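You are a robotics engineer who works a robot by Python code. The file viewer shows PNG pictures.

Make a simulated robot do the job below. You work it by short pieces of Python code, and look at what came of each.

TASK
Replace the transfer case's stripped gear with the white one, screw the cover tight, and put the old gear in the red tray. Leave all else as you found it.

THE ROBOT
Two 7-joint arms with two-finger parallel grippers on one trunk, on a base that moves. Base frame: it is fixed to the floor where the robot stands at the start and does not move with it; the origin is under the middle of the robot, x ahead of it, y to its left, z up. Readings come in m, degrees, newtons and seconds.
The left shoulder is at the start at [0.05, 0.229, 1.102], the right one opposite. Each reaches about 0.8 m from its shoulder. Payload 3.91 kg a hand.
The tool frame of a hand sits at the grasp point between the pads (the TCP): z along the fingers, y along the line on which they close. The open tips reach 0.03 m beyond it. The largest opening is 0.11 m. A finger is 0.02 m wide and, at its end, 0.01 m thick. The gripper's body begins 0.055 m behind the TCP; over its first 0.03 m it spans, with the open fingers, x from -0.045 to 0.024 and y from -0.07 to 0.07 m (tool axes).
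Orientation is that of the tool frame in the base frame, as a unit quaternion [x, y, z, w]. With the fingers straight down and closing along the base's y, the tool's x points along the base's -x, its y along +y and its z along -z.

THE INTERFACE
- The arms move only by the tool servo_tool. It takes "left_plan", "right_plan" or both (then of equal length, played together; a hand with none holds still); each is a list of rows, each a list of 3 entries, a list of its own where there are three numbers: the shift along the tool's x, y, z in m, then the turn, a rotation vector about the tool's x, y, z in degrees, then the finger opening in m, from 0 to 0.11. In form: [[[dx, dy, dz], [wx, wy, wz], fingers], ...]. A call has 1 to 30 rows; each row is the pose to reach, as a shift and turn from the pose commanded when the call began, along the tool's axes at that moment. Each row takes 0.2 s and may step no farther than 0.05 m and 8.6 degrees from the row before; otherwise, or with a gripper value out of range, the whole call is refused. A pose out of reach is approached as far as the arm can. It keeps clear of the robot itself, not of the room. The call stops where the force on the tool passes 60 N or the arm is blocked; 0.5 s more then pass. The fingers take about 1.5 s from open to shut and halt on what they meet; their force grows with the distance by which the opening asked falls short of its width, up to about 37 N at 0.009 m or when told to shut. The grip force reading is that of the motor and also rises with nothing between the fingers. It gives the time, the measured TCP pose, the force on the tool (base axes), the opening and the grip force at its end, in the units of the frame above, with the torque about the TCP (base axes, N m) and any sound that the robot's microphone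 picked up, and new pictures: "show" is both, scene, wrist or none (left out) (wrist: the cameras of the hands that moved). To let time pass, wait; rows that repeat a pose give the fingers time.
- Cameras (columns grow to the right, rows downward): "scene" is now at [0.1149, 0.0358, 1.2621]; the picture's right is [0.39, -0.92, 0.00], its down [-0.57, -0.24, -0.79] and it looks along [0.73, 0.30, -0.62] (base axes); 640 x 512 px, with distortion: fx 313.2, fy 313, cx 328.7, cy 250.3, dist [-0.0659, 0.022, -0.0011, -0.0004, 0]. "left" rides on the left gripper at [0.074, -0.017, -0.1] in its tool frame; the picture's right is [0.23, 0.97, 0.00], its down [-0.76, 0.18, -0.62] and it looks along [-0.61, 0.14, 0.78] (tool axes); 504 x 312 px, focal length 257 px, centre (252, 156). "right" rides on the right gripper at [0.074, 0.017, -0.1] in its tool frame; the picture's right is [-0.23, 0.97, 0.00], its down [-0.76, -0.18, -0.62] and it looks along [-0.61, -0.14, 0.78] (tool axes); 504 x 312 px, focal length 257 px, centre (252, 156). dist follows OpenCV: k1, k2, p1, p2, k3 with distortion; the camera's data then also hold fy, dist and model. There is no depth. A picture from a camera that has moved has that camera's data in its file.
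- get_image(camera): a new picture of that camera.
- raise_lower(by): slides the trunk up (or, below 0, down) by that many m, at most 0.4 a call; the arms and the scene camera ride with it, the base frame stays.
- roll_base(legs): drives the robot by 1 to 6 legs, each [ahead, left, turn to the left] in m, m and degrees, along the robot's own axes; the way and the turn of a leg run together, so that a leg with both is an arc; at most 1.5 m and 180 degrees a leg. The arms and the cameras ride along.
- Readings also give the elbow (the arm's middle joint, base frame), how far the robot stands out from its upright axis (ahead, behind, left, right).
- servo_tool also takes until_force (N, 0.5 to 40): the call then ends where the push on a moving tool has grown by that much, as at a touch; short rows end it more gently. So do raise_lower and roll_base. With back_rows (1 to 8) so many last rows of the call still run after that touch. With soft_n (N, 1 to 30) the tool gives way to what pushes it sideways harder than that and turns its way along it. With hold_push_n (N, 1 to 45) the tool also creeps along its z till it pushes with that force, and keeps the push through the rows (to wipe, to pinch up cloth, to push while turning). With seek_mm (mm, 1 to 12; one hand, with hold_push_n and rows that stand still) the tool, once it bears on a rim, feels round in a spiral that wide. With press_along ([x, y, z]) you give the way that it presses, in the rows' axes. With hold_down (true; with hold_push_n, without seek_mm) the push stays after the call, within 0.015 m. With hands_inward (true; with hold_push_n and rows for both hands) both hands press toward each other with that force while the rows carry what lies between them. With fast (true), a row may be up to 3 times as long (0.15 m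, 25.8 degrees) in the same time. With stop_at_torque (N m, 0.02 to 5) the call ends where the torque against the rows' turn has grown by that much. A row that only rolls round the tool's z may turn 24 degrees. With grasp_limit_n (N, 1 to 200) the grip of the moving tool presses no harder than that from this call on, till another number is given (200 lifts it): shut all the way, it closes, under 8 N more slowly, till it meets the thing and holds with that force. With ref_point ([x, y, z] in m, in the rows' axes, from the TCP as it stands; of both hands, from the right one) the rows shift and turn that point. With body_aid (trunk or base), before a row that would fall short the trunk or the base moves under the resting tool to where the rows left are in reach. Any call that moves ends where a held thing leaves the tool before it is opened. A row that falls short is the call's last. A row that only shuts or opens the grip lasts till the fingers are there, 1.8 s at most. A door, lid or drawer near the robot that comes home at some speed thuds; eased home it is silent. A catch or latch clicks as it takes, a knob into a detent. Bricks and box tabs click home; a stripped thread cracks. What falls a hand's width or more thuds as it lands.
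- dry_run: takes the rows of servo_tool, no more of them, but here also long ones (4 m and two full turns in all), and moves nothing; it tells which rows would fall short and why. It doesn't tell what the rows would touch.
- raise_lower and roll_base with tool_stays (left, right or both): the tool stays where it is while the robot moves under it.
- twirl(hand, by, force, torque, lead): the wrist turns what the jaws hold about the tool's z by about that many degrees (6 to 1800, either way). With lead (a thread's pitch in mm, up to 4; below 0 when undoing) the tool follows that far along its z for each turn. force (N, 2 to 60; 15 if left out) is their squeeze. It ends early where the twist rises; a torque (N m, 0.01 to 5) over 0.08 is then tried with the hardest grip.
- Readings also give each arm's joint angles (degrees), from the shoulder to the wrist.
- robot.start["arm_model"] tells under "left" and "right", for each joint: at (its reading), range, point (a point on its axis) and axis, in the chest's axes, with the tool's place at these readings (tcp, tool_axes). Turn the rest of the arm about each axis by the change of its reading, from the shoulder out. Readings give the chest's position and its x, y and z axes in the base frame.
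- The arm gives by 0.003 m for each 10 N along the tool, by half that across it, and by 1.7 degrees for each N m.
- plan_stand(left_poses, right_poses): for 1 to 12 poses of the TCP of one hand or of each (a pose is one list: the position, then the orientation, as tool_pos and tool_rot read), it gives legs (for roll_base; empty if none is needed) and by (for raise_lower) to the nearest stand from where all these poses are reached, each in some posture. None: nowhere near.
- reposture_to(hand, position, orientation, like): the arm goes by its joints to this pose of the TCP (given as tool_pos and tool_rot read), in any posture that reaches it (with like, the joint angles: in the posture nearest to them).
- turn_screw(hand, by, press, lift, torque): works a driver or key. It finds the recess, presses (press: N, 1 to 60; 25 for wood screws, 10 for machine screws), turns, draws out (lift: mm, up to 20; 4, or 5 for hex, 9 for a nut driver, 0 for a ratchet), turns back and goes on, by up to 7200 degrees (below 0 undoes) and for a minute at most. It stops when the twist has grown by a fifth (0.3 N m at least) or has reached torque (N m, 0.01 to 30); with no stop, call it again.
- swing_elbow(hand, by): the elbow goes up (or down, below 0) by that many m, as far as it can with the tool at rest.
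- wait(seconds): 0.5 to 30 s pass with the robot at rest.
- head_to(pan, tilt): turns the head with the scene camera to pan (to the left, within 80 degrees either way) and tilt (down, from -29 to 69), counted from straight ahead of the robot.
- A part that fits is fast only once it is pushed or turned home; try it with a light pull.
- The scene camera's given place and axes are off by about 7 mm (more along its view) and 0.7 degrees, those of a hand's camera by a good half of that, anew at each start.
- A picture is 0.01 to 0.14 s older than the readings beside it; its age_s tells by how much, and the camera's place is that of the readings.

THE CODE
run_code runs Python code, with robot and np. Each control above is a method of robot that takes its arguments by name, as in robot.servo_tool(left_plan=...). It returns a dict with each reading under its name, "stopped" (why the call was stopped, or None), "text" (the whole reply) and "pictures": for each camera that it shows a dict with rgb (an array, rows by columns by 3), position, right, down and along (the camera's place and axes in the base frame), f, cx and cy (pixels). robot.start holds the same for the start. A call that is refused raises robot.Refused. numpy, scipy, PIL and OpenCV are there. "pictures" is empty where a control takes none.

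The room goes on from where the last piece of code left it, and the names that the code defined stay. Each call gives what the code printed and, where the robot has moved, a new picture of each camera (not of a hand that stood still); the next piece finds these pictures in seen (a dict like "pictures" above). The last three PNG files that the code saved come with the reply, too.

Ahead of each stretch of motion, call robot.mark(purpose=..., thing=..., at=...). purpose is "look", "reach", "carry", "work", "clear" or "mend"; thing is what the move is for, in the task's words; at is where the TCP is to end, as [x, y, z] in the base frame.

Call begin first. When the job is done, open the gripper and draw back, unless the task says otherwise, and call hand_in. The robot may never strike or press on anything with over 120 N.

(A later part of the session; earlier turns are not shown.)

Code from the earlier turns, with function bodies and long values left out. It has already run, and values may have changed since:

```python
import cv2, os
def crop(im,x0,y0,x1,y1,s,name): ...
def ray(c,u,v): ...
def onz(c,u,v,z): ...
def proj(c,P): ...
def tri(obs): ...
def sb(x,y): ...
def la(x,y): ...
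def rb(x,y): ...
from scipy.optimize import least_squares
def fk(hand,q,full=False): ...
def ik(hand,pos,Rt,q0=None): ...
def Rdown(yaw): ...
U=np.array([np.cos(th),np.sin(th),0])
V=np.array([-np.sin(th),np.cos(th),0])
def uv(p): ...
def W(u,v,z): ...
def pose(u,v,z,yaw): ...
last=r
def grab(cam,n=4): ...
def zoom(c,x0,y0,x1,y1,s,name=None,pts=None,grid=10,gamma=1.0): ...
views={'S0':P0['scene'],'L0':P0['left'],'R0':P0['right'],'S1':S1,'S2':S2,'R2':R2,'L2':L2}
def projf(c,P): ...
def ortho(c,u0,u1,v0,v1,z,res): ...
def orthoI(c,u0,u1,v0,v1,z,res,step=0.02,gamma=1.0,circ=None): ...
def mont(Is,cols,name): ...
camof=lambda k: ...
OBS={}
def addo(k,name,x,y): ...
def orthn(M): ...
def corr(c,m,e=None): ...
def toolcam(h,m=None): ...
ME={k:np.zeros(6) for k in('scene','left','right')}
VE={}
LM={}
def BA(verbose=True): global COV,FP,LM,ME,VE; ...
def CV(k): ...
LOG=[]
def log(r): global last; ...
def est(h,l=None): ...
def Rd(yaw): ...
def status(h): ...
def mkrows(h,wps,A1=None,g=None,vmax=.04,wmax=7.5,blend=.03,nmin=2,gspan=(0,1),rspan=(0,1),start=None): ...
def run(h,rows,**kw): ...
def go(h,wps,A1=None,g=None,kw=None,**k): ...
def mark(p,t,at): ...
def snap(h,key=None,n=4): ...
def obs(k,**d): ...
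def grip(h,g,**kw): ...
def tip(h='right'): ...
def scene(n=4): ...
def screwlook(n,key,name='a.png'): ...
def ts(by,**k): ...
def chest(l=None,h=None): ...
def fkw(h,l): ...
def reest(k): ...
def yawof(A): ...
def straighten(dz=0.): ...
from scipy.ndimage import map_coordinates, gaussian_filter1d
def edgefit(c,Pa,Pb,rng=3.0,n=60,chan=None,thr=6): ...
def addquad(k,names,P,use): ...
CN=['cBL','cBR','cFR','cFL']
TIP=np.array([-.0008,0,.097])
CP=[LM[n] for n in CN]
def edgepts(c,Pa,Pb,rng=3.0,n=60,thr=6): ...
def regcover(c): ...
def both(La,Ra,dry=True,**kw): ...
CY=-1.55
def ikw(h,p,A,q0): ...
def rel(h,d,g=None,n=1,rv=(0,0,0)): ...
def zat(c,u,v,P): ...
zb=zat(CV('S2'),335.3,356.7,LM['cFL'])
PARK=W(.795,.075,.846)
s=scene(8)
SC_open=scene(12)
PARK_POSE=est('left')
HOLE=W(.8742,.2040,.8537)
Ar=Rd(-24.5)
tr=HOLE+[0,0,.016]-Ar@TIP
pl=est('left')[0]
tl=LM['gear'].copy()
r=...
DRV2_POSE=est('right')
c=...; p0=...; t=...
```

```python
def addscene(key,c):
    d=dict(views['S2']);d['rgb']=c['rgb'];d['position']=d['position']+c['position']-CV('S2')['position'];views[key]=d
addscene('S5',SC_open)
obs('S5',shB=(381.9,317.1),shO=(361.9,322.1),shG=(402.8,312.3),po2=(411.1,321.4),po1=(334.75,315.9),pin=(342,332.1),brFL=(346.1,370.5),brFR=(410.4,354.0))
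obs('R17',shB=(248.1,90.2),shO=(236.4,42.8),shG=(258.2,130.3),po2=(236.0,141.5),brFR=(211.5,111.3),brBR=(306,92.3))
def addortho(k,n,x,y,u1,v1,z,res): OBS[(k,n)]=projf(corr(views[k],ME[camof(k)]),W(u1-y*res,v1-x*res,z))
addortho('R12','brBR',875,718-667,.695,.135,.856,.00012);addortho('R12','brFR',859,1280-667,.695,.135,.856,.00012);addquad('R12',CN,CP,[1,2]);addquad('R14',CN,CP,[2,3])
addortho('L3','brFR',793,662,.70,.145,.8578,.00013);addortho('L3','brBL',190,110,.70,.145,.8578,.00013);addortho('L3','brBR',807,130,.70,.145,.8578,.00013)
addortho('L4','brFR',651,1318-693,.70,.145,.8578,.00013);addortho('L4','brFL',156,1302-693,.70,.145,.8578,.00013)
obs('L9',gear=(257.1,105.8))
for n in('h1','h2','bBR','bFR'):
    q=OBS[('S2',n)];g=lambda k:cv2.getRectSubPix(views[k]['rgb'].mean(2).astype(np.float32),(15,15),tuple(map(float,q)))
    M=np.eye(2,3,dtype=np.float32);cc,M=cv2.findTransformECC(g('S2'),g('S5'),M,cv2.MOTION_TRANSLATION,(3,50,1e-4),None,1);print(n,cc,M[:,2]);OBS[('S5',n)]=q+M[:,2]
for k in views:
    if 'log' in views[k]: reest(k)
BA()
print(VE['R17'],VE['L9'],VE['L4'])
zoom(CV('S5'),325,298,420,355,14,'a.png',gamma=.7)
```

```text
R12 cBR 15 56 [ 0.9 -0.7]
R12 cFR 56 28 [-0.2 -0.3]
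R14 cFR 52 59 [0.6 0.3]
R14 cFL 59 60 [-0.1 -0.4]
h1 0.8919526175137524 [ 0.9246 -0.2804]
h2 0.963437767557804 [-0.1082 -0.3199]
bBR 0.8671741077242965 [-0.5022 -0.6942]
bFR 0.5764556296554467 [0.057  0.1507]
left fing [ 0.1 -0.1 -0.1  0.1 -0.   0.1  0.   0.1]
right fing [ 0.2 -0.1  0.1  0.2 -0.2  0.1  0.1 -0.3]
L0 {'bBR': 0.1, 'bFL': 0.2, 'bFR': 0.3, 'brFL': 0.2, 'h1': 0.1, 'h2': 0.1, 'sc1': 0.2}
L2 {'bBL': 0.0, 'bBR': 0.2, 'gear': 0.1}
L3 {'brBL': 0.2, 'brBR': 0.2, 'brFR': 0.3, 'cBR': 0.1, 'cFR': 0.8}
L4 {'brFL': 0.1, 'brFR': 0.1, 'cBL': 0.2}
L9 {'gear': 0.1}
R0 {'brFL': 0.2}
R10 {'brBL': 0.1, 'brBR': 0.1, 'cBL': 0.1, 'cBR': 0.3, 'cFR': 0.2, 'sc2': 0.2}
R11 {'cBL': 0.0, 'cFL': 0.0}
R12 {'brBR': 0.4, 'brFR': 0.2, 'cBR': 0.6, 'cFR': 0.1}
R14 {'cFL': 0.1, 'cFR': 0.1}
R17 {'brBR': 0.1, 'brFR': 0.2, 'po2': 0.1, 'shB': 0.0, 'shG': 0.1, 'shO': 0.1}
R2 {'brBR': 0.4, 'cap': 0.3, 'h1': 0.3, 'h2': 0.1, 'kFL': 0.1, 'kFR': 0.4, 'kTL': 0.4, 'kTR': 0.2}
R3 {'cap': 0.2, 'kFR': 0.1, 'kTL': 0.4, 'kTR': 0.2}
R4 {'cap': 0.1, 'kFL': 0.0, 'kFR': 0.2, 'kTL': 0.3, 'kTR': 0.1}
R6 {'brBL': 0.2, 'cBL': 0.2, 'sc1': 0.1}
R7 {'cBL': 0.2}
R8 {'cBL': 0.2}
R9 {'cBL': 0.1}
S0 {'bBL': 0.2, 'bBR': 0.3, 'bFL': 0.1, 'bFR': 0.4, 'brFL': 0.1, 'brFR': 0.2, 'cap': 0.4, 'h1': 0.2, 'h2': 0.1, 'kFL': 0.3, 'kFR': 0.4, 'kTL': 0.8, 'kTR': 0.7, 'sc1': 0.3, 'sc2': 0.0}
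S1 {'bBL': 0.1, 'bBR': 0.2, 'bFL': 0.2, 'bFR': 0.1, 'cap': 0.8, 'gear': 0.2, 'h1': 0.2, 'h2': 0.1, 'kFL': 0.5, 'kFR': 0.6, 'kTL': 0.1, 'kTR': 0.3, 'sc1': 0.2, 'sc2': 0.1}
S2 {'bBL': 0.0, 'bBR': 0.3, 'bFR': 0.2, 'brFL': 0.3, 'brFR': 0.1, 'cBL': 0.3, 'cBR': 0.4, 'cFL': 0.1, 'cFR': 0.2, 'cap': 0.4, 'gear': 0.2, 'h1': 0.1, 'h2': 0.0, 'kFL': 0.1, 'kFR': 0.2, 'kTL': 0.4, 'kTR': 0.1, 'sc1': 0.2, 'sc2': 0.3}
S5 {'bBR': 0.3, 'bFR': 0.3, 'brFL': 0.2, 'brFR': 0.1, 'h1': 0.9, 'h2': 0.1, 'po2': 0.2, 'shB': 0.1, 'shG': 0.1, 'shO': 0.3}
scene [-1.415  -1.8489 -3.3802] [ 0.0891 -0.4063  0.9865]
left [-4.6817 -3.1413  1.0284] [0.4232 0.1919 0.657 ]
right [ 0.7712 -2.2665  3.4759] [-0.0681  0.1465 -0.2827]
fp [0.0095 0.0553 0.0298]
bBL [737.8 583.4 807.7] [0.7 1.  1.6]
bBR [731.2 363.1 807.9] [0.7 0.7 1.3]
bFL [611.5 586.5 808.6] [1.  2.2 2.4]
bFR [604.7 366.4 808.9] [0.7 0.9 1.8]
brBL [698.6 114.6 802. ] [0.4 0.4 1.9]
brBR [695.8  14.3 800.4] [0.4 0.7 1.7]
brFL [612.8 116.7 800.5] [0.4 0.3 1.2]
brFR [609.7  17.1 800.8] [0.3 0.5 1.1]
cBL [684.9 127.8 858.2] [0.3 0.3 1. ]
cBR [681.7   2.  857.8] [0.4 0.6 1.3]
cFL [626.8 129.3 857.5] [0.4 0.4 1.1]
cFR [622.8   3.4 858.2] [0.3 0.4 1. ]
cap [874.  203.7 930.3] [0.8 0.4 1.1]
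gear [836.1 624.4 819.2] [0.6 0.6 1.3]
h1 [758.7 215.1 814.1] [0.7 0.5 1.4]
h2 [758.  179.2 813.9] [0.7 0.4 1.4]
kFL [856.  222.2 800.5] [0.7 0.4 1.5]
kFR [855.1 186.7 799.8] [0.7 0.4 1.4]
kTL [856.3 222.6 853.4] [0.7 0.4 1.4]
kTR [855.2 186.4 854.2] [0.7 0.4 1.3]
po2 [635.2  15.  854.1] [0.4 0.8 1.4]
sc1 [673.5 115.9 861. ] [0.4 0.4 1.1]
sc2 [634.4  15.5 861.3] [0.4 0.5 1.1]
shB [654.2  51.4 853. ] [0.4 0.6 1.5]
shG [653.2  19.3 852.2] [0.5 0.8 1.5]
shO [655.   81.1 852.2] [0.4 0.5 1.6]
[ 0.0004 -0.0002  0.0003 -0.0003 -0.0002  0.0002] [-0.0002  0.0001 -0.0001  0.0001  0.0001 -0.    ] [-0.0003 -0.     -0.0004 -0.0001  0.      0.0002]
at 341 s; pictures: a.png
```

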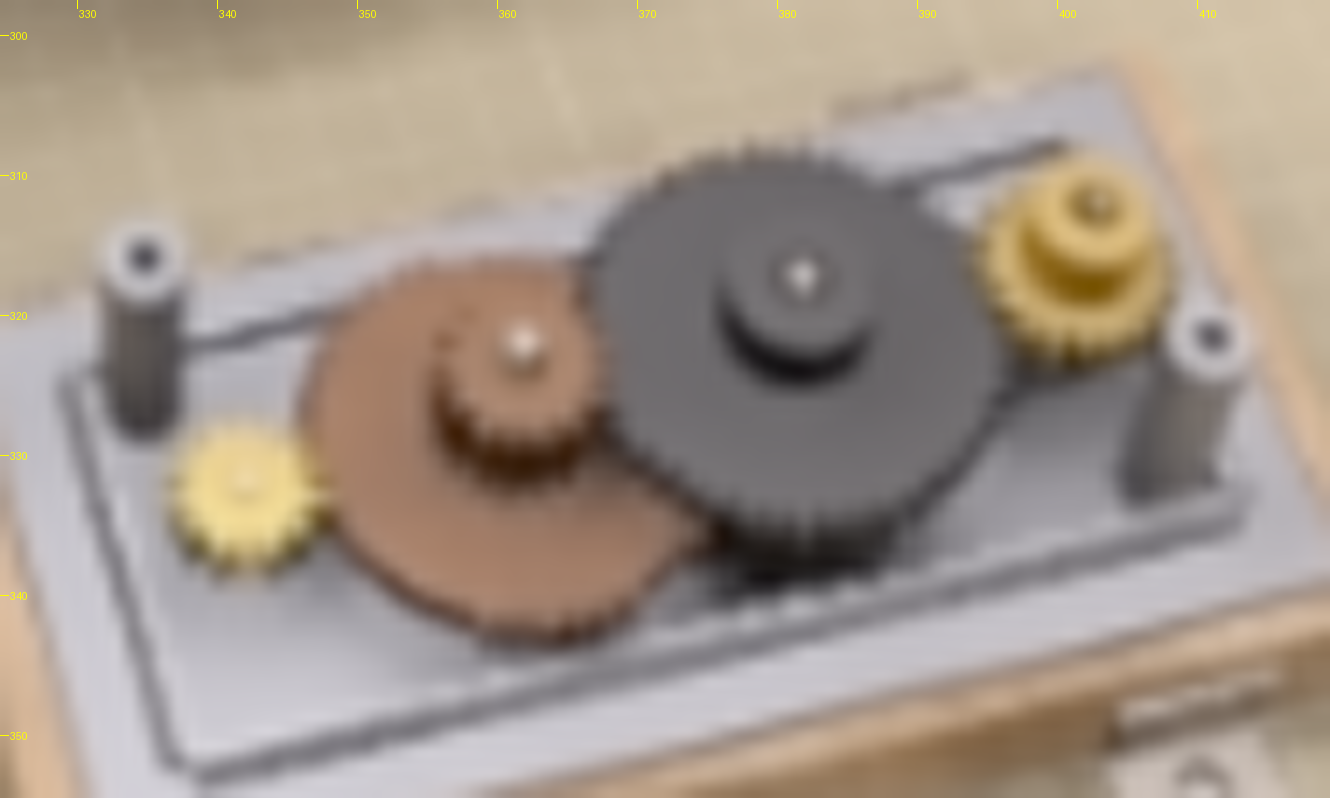

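```python
SH={'O':W(.6550,.0813,0),'B':W(.6542,.0513,0),'G':W(.6533,.0193,0),'P':W(.6558,.1103,0)}
Z=lambda z:np.array([0,0,z])
def phase(c,C,z,r,N,w=(1,1,1),arc=(0,360)):
    # angle (deg, from +u towards +v) at which the weighted colour peaks, modulo one tooth
    a=np.radians(np.arange(arc[0],arc[1],.5));P=C[:2].tolist()+[z];P=np.array(P)+r*(np.cos(a)[:,None]*U+np.sin(a)[:,None]*V)
    q=projf(c,P);g=map_coordinates(c['rgb']@np.array(w,float),[q[:,1],q[:,0]],order=3,mode='nearest')
    g=g-gaussian_filter1d(g,720/N*.6,mode='nearest');F=(g*np.exp(1j*N*a)).mean()
    return round(float(np.degrees(np.angle(F))/N%(360/N)),2),round(float(abs(F)),1)
c=CV('R17')
print('G',[phase(c,SH['G'],z,.0100,20,(1,1,-1),(-10,190)) for z in(.842,.843,.844)])
print('B',[phase(c,SH['B'],z,.0217,44,(1,1,1),a) for z in(.842,.843) for a in((0,65),(115,180))])
print('O',[phase(c,SH['O'],z,.008,16,(1,0,0)) for z in(.848,.849)])
pt=views['R17']['tool'][0]+VE['R17'][:3]
t=SH['B']+Z(.8745)
go('right',[t],Rd(-90+CY),.026,start=(pt,est('right')[1]),vmax=.015,kw=dict(until_force=5))
c=snap('right','R18',8)
tc=toolcam('right')
def intool(h,u,v,z):
    o,d=ray(toolcam(h),u,v);return o+d*(z-o[2])/d[2]
zoom(c,190,20,320,180,7,'a.png',gamma=.8,pts=[projf(c,SH[k]+Z(.8525)) for k in'OBG']+[projf(tc,np.array([0,0,.022]))])
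```

```text
G [(16.67, 48.4), (15.99, 36.9), (12.75, 5.9)]
B [(6.11, 41.4), (7.47, 22.7), (6.83, 40.8), (6.85, 22.8)]
O [(20.62, 15.7), (20.84, 17.6)]
right uvz [654.3  51.1 875.9] raw [654.4  51.2 876.7] yaw -91.7 zaxis [-0.0019 -0.0012 -1.    ] F [-0.4  0.3 -0.3] T [0.0, -0.04, 0.05] w 0.0247 g 0.0 q [82.2, 48.0, -88.6, 134.0, -96.7, 90.5, -2.5] chestz 1.0965 stop None
at 343 s; pictures: scene, right, a.png
```

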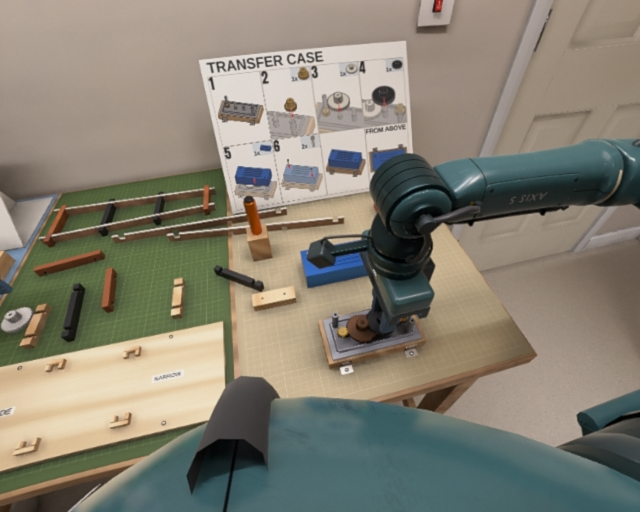

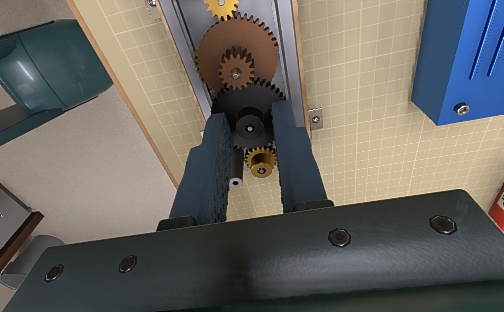

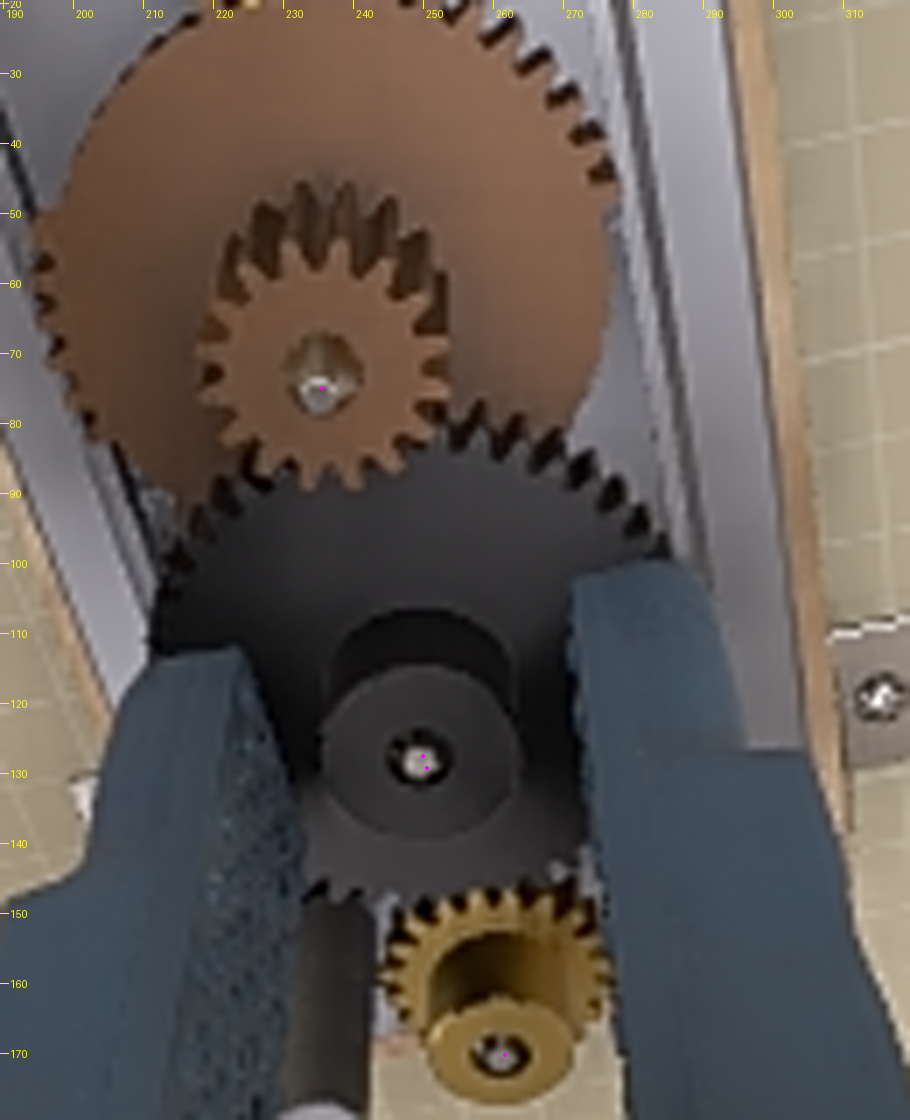

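```python
obs('R18',shB=(249.3,128.2),shO=(235.0,75.7),shG=(260.8,170.4),brBR=(315.1,118.9))
rows=rel('right',-U*.0005+Z(-.0012),.021);rows.append([rows[0][0],[0,0,0],0.])
run('right',rows,grasp_limit_n=18)
B_POSE=est('right');B_LOG=LOG[-1];snap('right','R19',8)
BP=W(.70,-.075,.838)
mark('carry','black gear',BP)
r=run('right',rel('right',Z(.030),n=10),until_force=5)
c=snap('right','R20',8)
mont([zoom(views[k],190,0,310,180,6,gamma=.7) for k in('R19','R20')],2,'a.png')
s=scene(8);zoom(s,300,270,440,385,8,'b.png',gamma=.8)
```

```text
right uvz [654.1  51.2 874.9] raw [654.   51.  874.3] yaw -91.7 zaxis [ 0.0001 -0.0009 -1.    ] F [0.1 0.5 0.3] T [-0.02, 0.04, 0.02] w 0.0155 g 16.3 q [82.1, 48.0, -88.7, 134.1, -97.0, 90.4, -2.4] chestz 1.0965 stop None
right uvz [653.1  51.1 903.9] raw [654.3  50.1 903.9] yaw -91.6 zaxis [-0.0016 -0.002  -1.    ] F [1.  0.2 0.4] T [0.01, 0.03, 0.03] w 0.0155 g 15.4 q [85.3, 47.9, -85.4, 134.6, -91.4, 93.1, -1.9] chestz 1.0965 stop None
at 346 s; pictures: scene, right, a.png, b.png
```

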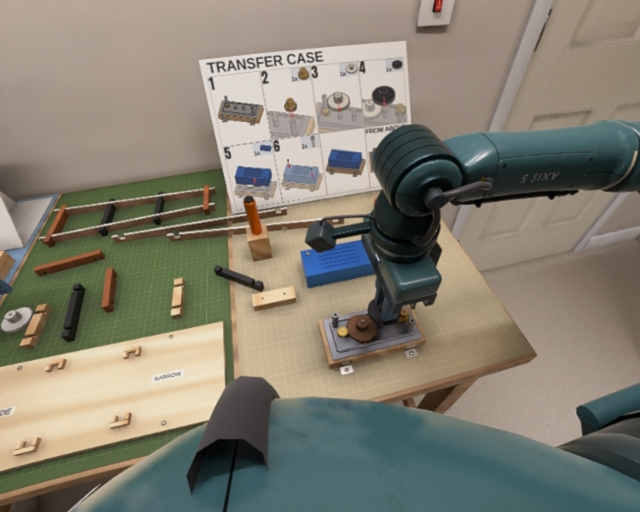

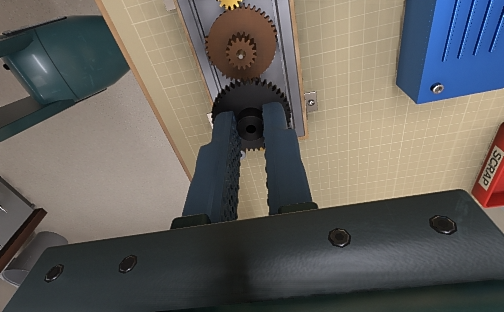

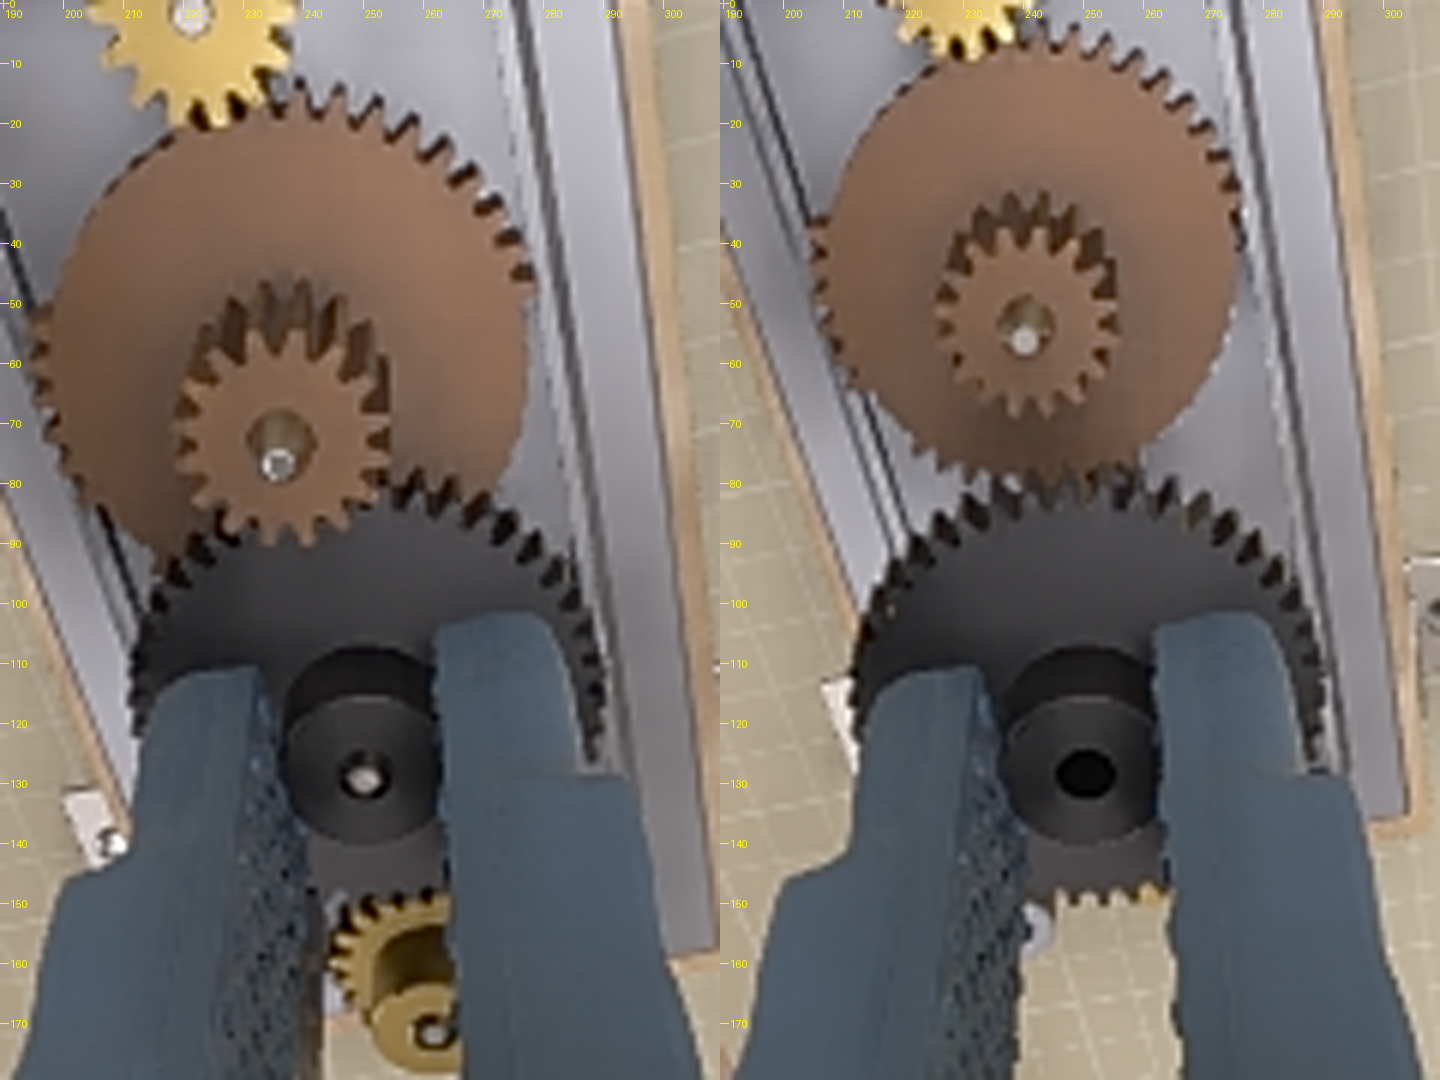

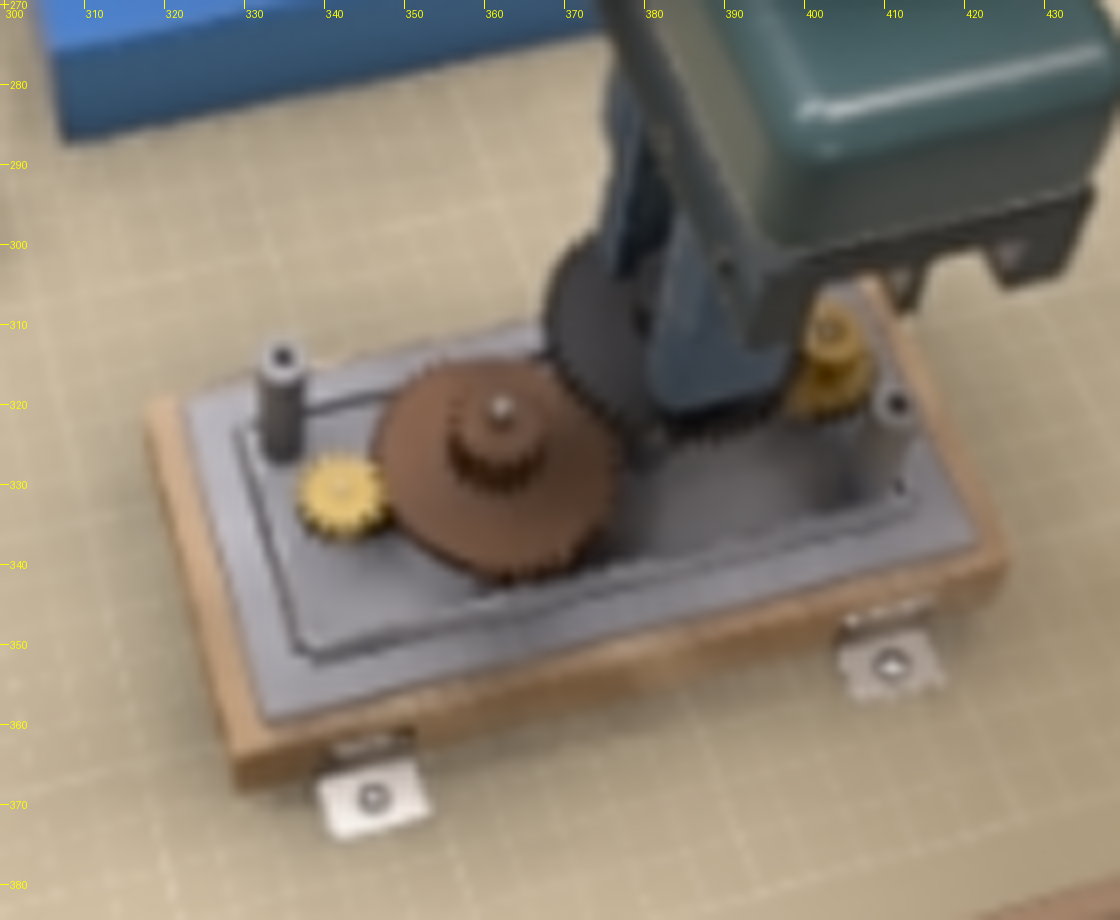

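```python
go('right',[[BP[0],BP[1],.912],[BP[0],BP[1],.846]],Rd(-90+CY),blend=.03,vmax=.025)
r=run('right',rel('right',Z(-.014),n=10),until_force=2.5)
BP_POSE=est('right');snap('right','R21',6)
if r['stopped']:
    mark('clear','black gear',BP_POSE[0]+Z(.06))
    grip('right',.028)
    snap('right','R22',6);SC_noB=scene(12)
    t=SH['O']+Z(.892)
    mark('reach','stripped gear',SH['O']+Z(.867))
    go('right',[[BP[0],BP[1],.91],t+Z(.018),t],Rd(-90+CY),blend=.02,vmax=.028)
    c=snap('right','R23',8)
    zoom(c,190,0,320,180,7,'a.png',gamma=.8,pts=[projf(c,SH[k]+Z(.8525)) for k in'OBG'])
    zoom(SC_noB,315,255,480,380,7,'b.png',gamma=.8)
```

```text
right uvz [701.3 -74.3 847.2] raw [700.8 -74.5 847. ] yaw -91.7 zaxis [-0.0015 -0.0004 -1.    ] F [-0.3  0.2 -0.4] T [0.01, -0.02, 0.0] w 0.0155 g 15.8 q [77.8, 68.9, -88.7, 125.0, -99.4, 84.3, -31.9] chestz 1.0978 stop None
right uvz [700.5 -75.8 836.9] raw [699.9 -76.1 836.8] yaw -91.7 zaxis [-0.0021 -0.0014 -1.    ] F [ 0.  -0.6 -0.3] T [0.0, -0.04, 0.0] w 0.0155 g 16.0 q [76.5, 68.9, -89.3, 124.6, -100.8, 83.1, -32.0] chestz 1.0977 stop stopped in row 9 (right hand): the force on the tool changed by as much as was asked; the commanded pose now lies on the row's line, as far along as the tool got
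right uvz [700.4 -75.9 837. ] raw [699.8 -76.2 836.8] yaw -91.1 zaxis [-0.002  -0.0013 -1.    ] F [-0.1 -0.2  0.3] T [-0.01, -0.05, 0.0] w 0.0281 g 0.0 q [76.5, 68.9, -89.3, 124.6, -100.8, 83.1, -32.6] chestz 1.0978 stop None
right uvz [656.2  82.  891.2] raw [655.7  82.4 893.4] yaw -91.7 zaxis [-0.0005 -0.001  -1.    ] F [-0.5 -0.4 -0.5] T [-0.02, 0.01, -0.02] w 0.0281 g 0.1 q [83.8, 40.9, -86.4, 131.7, -93.8, 92.8, 2.2] chestz 1.0947 stop None
at 355 s; pictures: scene, right, a.png, b.png
```

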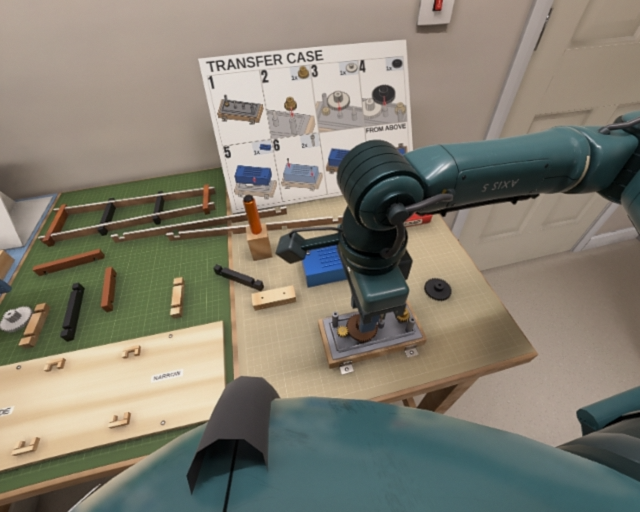

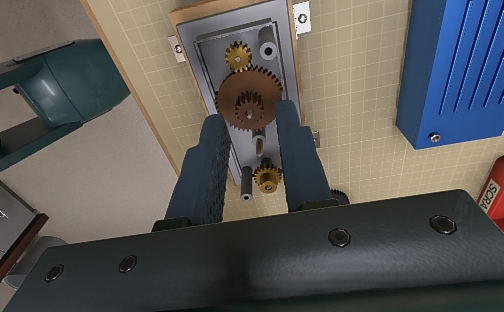

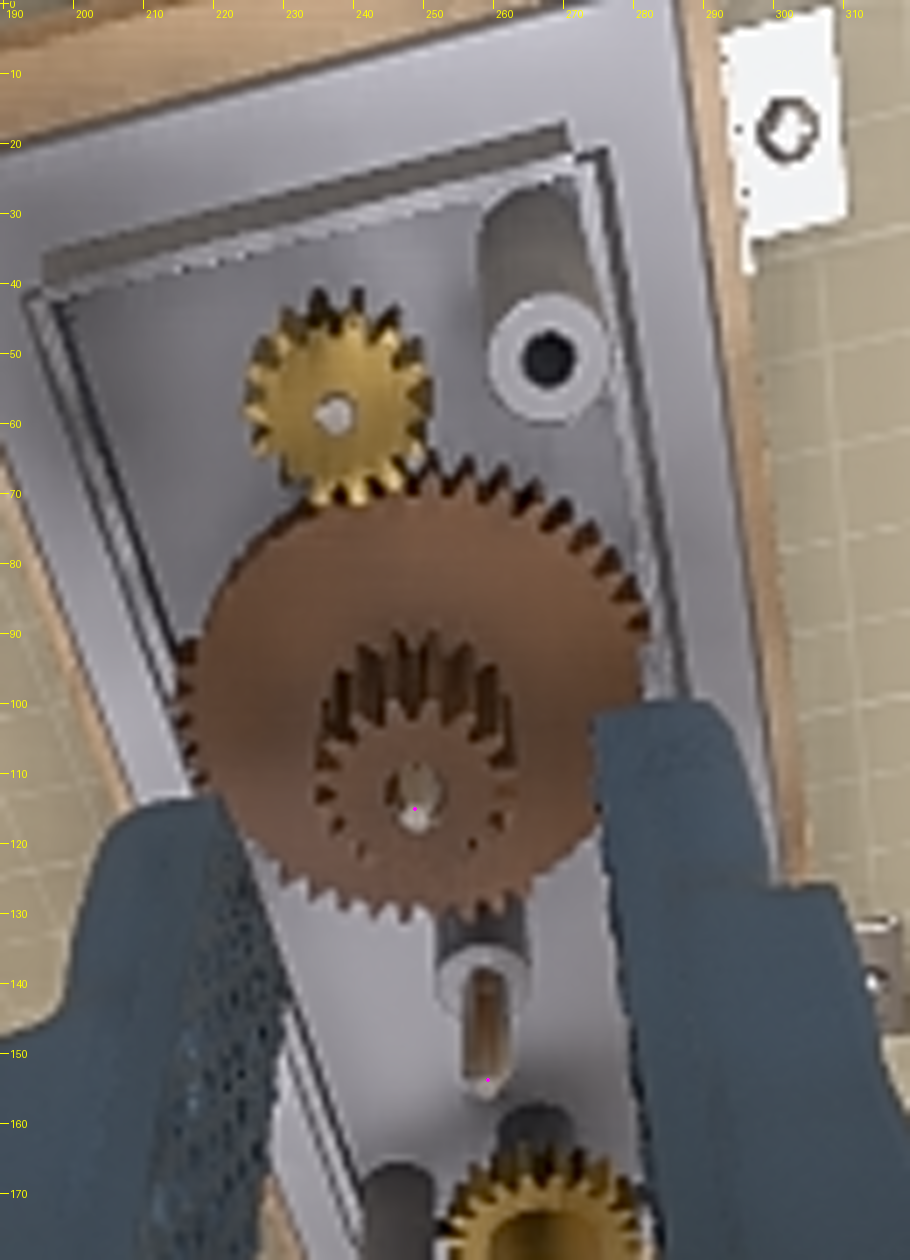

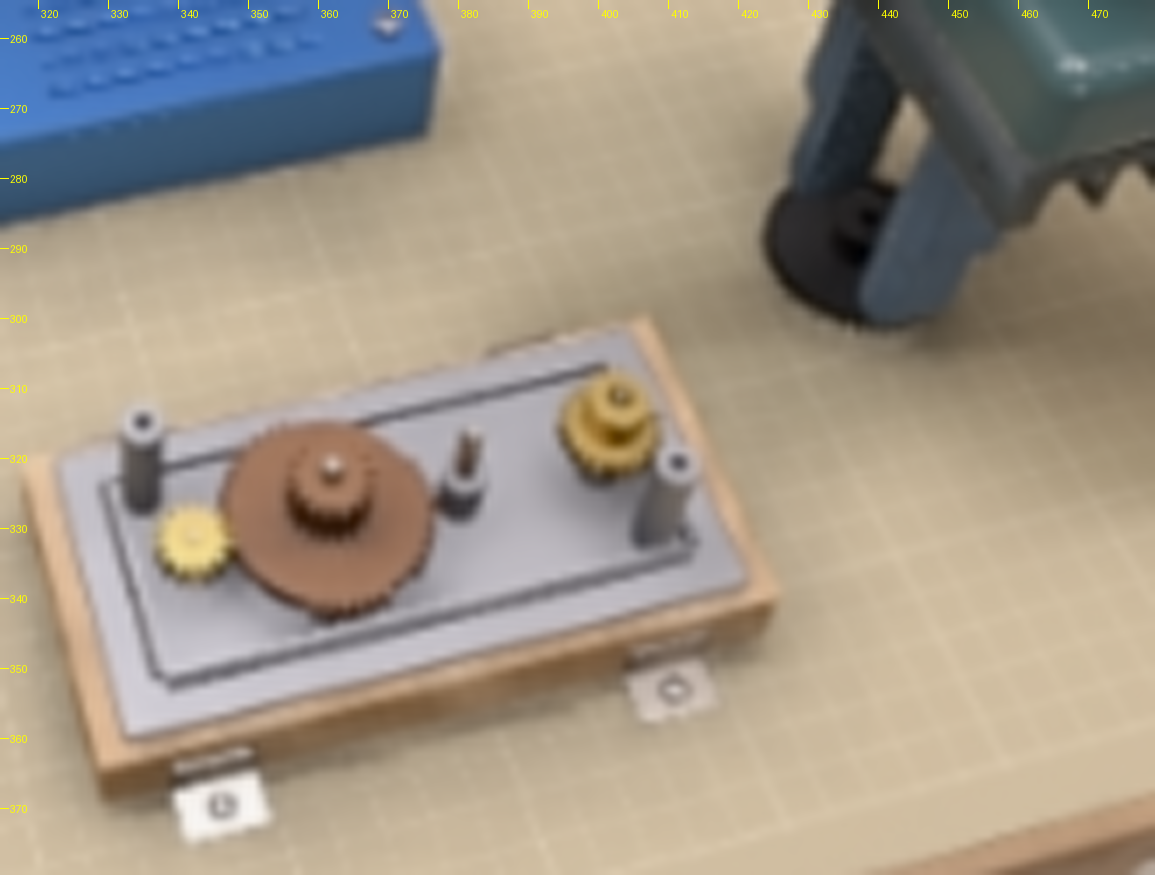

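```python
def blob(c,q,rad,dark=True):
    g=c['rgb'].mean(2);q=np.array(q,float)
    for it in range(6):
        xs,ys=np.meshgrid(np.arange(-rad,rad+.01,.2),np.arange(-rad,rad+.01,.2));m=xs**2+ys**2<=rad**2
        v=map_coordinates(g,[q[1]+ys[m],q[0]+xs[m]],order=1);v=-v if dark else v
        lo,hi=np.percentile(v,15),np.percentile(v,98);w=np.clip((v-lo)/(hi-lo)-.45,0,.3)
        q=q+[np.average(xs[m],weights=w),np.average(ys[m],weights=w)]
    return q
c=corr(views['R23'],ME['right'])
obs('R23',po1=blob(c,(267.8,50.8),5.5),pin=(237.3,58.5),shO=(249.0,116.3),shB=(259.2,154.6),brBL=(302.2,18.0),po2=blob(c,(246.3,197),3.2))
print(OBS[('R23','po1')],OBS[('R23','po2')])
obs('R20',shO=(240.2,56.3));obs('R19',shO=(235.9,76.9),shB=(250.3,129.3),shG=(261.8,171.4))
del OBS[('S5','h1')]
for k in views:
    if 'log' in views[k]: reest(k)
BA(False)
c=CV('R23');print(VE['R23'])
mont([orthoI(c,.625,.685,.052,.125,z,.0001,.005,.7,circ=[(.655,.0813,.023),(.655,.0813,.009),(.6558,.1103,.008)]) for z in(.8335,.8365)],2,'a.png')
mont([orthoI(corr(views[k],ME[camof(k)]),.84,.98,-.18,-.03,.802,.0003,.01) for k in('R15','R16','S2')],3,'b.png')
```

```text
[267.9241  50.9101] [245.9048 197.3604]
bBL [737.8 583.4 807.8] [0.7 1.  1.6]
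bBR [731.3 362.9 808. ] [0.7 0.7 1.3]
bFL [611.4 586.4 808.7] [1.  2.2 2.4]
bFR [604.8 366.3 808.9] [0.7 0.9 1.8]
brBL [698.6 114.4 802.2] [0.3 0.4 1.7]
brBR [695.8  14.  800.2] [0.4 0.6 1.5]
brFL [612.7 116.6 800.7] [0.4 0.3 1.1]
brFR [609.6  17.  801.2] [0.3 0.5 1.1]
cBL [684.9 127.7 858.3] [0.3 0.3 1. ]
cBR [681.7   1.8 857.9] [0.4 0.6 1.2]
cFL [626.8 129.2 857.7] [0.4 0.4 1.1]
cFR [622.8   3.3 858.4] [0.3 0.4 1. ]
cap [874.  203.7 930.4] [0.8 0.4 1.1]
gear [836.1 624.4 819.2] [0.6 0.6 1.3]
h1 [758.7 215.2 814.5] [0.7 0.5 1.4]
h2 [758.  179.1 814.1] [0.7 0.4 1.4]
kFL [856.  222.1 800.6] [0.7 0.4 1.5]
kFR [855.1 186.6 800. ] [0.7 0.4 1.4]
kTL [856.3 222.5 853.5] [0.7 0.4 1.4]
kTR [855.2 186.3 854.4] [0.7 0.4 1.3]
pin [655.5 110.3 836.5] [0.3 0.5 1.5]
po1 [673.8 115.7 855.1] [0.4 0.5 1.6]
po2 [635.   14.8 854.7] [0.3 0.7 1.2]
sc1 [673.5 115.8 861.2] [0.4 0.4 1.1]
sc2 [634.5  15.4 861.6] [0.4 0.5 1. ]
shB [654.   51.1 853. ] [0.3 0.6 1.2]
shG [653.   19.1 852.5] [0.3 0.7 1.2]
shO [654.8  80.9 852.6] [0.3 0.5 1.3]
[-0.0001  0.0003  0.0001  0.0001  0.0001  0.0001]
at 355 s; pictures: a.png, b.png
```

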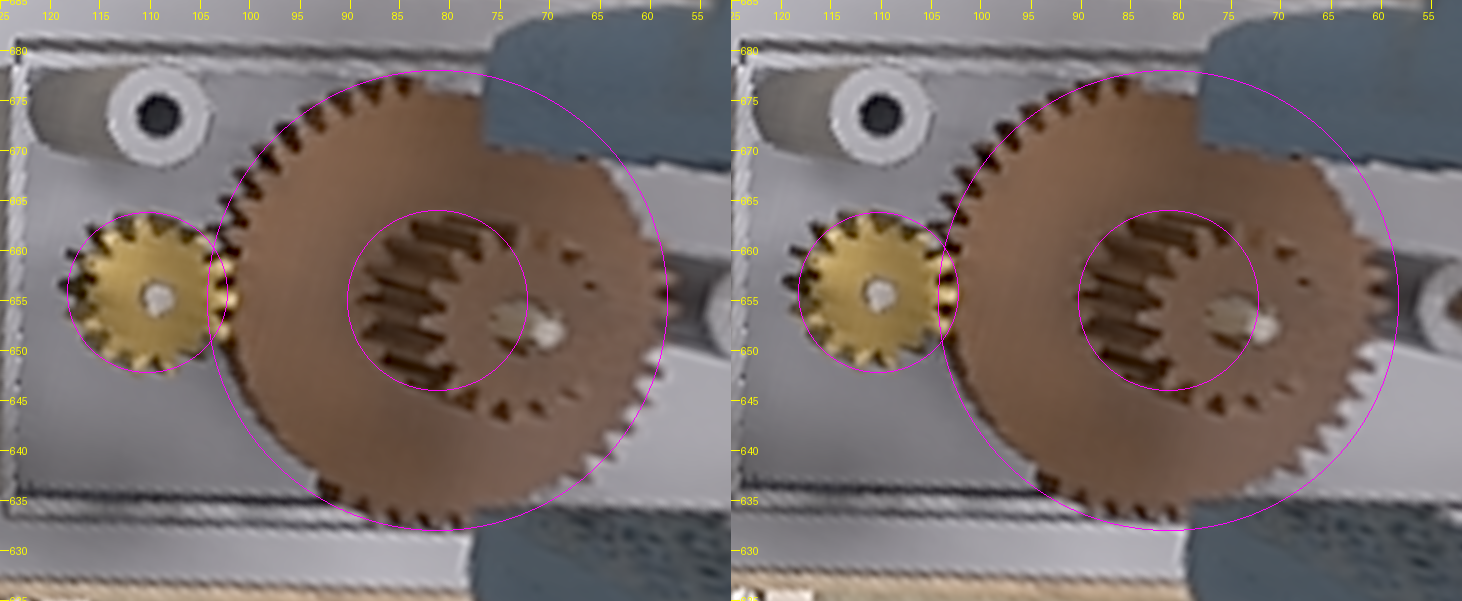

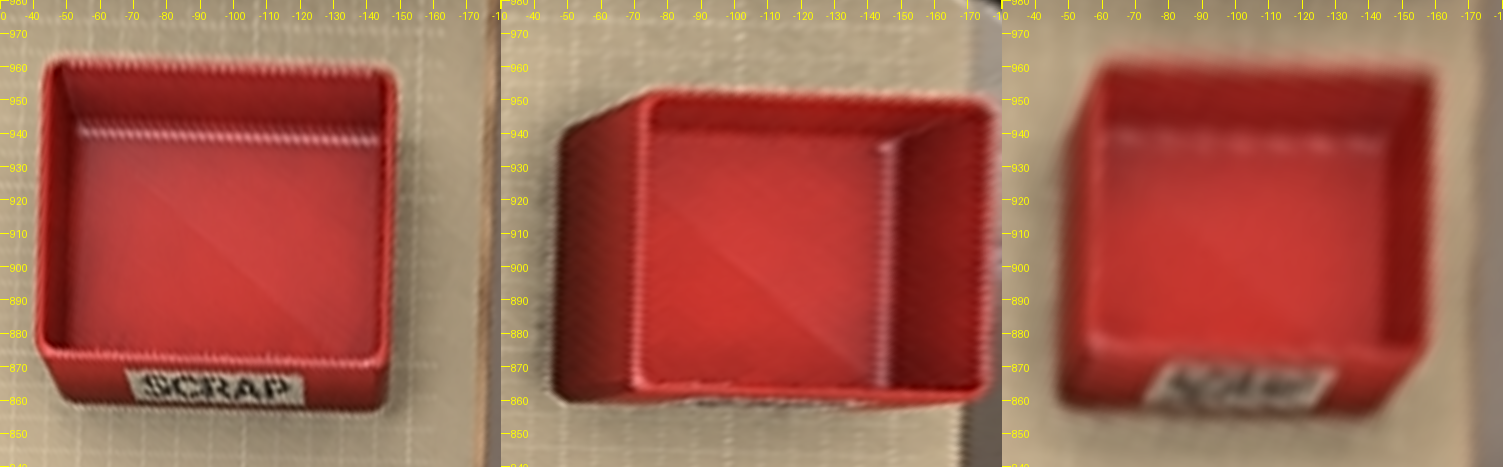

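```python
SH={'O':W(.6548,.0810,0),'B':W(.6540,.0510,0),'G':W(.6531,.0190,0),'P':W(.6555,.1101,0)}
def locate(c,pairs,zsig=.0007):
    # shift of the camera (m) that fits known points to their pixels
    def f(x):
        d=dict(c);d['position']=c['position']+x
        return np.r_[np.concatenate([(projf(d,P)-np.array(q))/.3 for P,q in pairs]),x/np.array([.0015,.0015,zsig])]
    s=least_squares(f,np.zeros(3),x_scale=1e-3);print('shift uvz mm',np.round(uv(s.x)*1000,2),'res',np.round(s.fun[:-3]*.3,2));d=dict(c);d['position']=c['position']+s.x;return d,s.x
pt=views['R23']['tool'][0]+VE['R23'][:3]
t=SH['O']+Z(.8675)
r=go('right',[t],Rd(-90+CY),start=(pt,est('right')[1]),vmax=.012,kw=dict(until_force=5))
c=snap('right','R24',6)
c2,dx=locate(c,[(LM['po1'],blob(c,projf(c,LM['po1']),6)),(LM['pin'],projf(c,LM['pin']))][:1])
err=t-(est('right')[0]+dx);print(uv(err))
if r['stopped'] is None and np.linalg.norm(err)<.003:
    rows=rel('right',err,.024);rows.append([rows[0][0],[0,0,0],0.])
    run('right',rows,grasp_limit_n=18)
    O_POSE=est('right');snap('right','R25',6)
    mark('carry','old gear',W(.896,-.097,.841))
    r=run('right',rel('right',Z(.040),n=10),until_force=5)
    c=snap('right','R26',6)
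    mont([zoom(views[k],190,20,310,200,5,gamma=.7) for k in('R24','R25','R26')],3,'a.png')
```

```text
right uvz [653.9  80.9 868.2] raw [653.8  80.8 868.6] yaw -91.6 zaxis [-0.0007 -0.0012 -1.    ] F [0.1 0.6 0. ] T [0.02, -0.03, 0.05] w 0.0281 g 0.0 q [81.0, 41.2, -88.7, 131.8, -98.1, 91.1, 2.0] chestz 1.0947 stop None
shift uvz mm [ 0.12  0.28 -0.02] res [ 0.   -0.01]
[ 0.0008 -0.0002 -0.0007]
right uvz [655.1  80.5 867.7] raw [654.5  80.1 868.6] yaw -91.5 zaxis [-0.0014  0.0089 -1.    ] F [-2.1  0.7  0.4] T [0.0, 0.04, 0.0] w 0.0144 g 15.8 q [80.8, 41.7, -88.6, 131.7, -98.2, 90.5, 1.3] chestz 1.0947 stop None
right uvz [655.1  80.9 907.9] raw [655.5  80.7 907.5] yaw -91.6 zaxis [ 0.0002  0.0083 -1.    ] F [ 0.7 -0.3 -0.3] T [-0.02, 0.02, -0.01] w 0.0143 g 16.3 q [85.1, 41.4, -84.0, 132.2, -90.9, 94.0, 2.1] chestz 1.0947 stop None
at 360 s; pictures: scene, right, a.png
```

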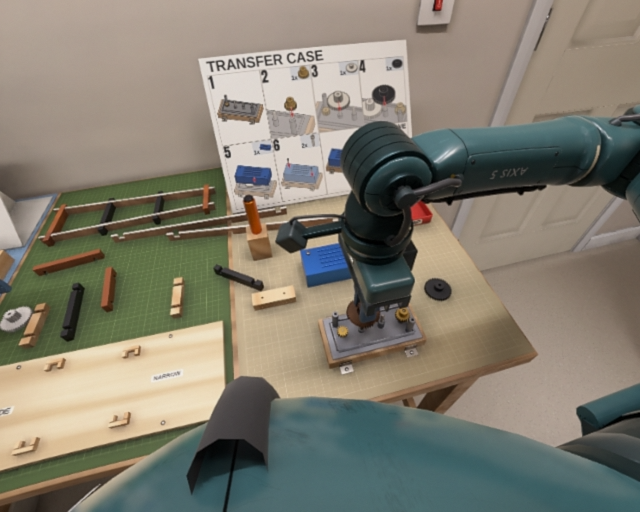

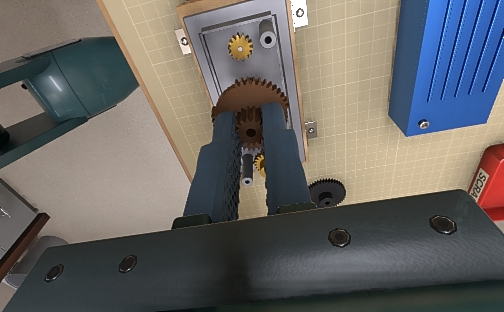

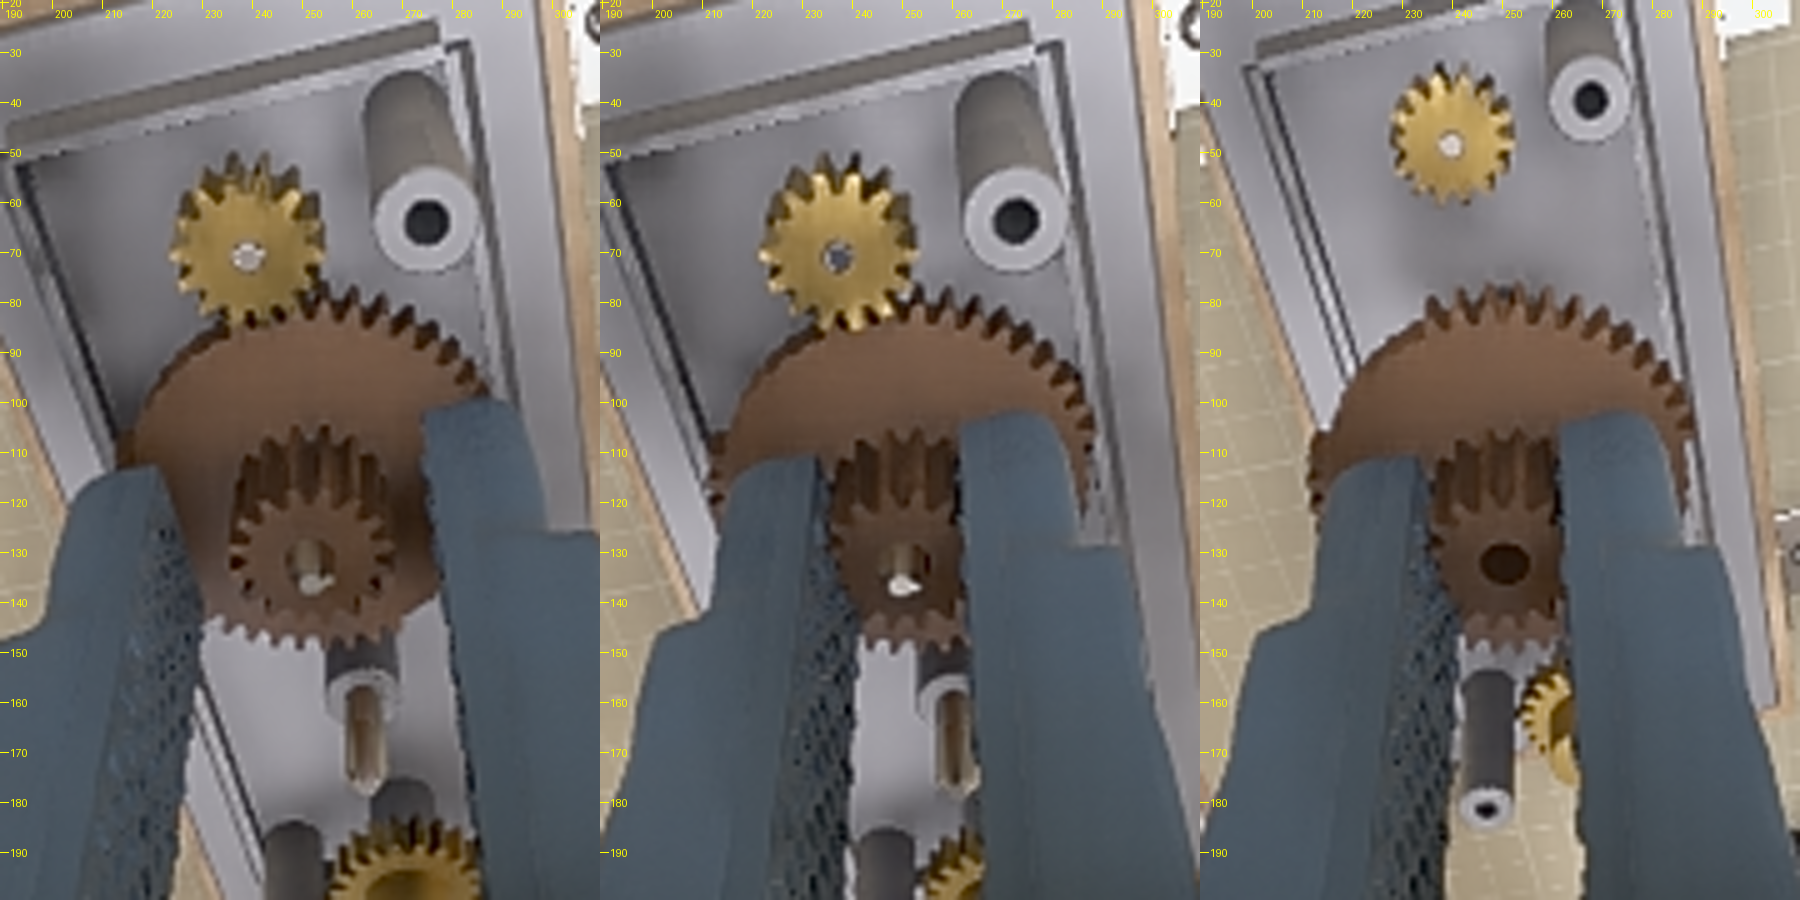

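```python
TR=W(.897,-.097,0)
rows=mkrows('right',[TR+Z(.915),TR+Z(.850)],Rd(-75),blend=.03,vmax=.035);print(robot.dry_run(right_plan=rows)['text'])
run('right',rows)
r=run('right',rel('right',Z(-.014),n=10),until_force=2.5)
SC_bare=scene(16)
zoom(SC_bare,325,298,420,355,14,'a.png',gamma=.8)
c=CV('L9');g=uv(LM['gear'])
mont([orthoI(c,g[0]-.028,g[0]+.028,g[1]-.028,g[1]+.028,z,.00008,.005,1.6,circ=[(g[0],g[1],.023),(g[0],g[1],.009),(g[0],g[1],.0026)]) for z in(.805,.8192)],2,'b.png')
```

```text
every row is in reach
right uvz [897.2 -97.4 851.5] raw [897.4 -96.9 851.6] yaw -75.2 zaxis [ 0.0013 -0.0052 -1.    ] F [-0.2 -0.6 -1. ] T [0.07, 0.0, 0.0] w 0.0143 g 15.9 q [81.0, 43.7, -85.5, 73.9, -96.1, 86.6, -74.7] chestz 1.097 stop None
right uvz [896.9 -97.2 841.9] raw [896.5 -97.6 841.2] yaw -75.2 zaxis [ 0.001  -0.0052 -1.    ] F [0.2 1.1 0.3] T [0.02, -0.02, -0.01] w 0.0143 g 16.6 q [80.1, 43.5, -85.7, 73.6, -96.5, 85.6, -74.7] chestz 1.097 stop stopped in row 10 (right hand): the force on the tool changed by as much as was asked; the commanded pose now lies on the row's line, as far along as the tool got
at 366 s; pictures: scene, right, a.png, b.png
```

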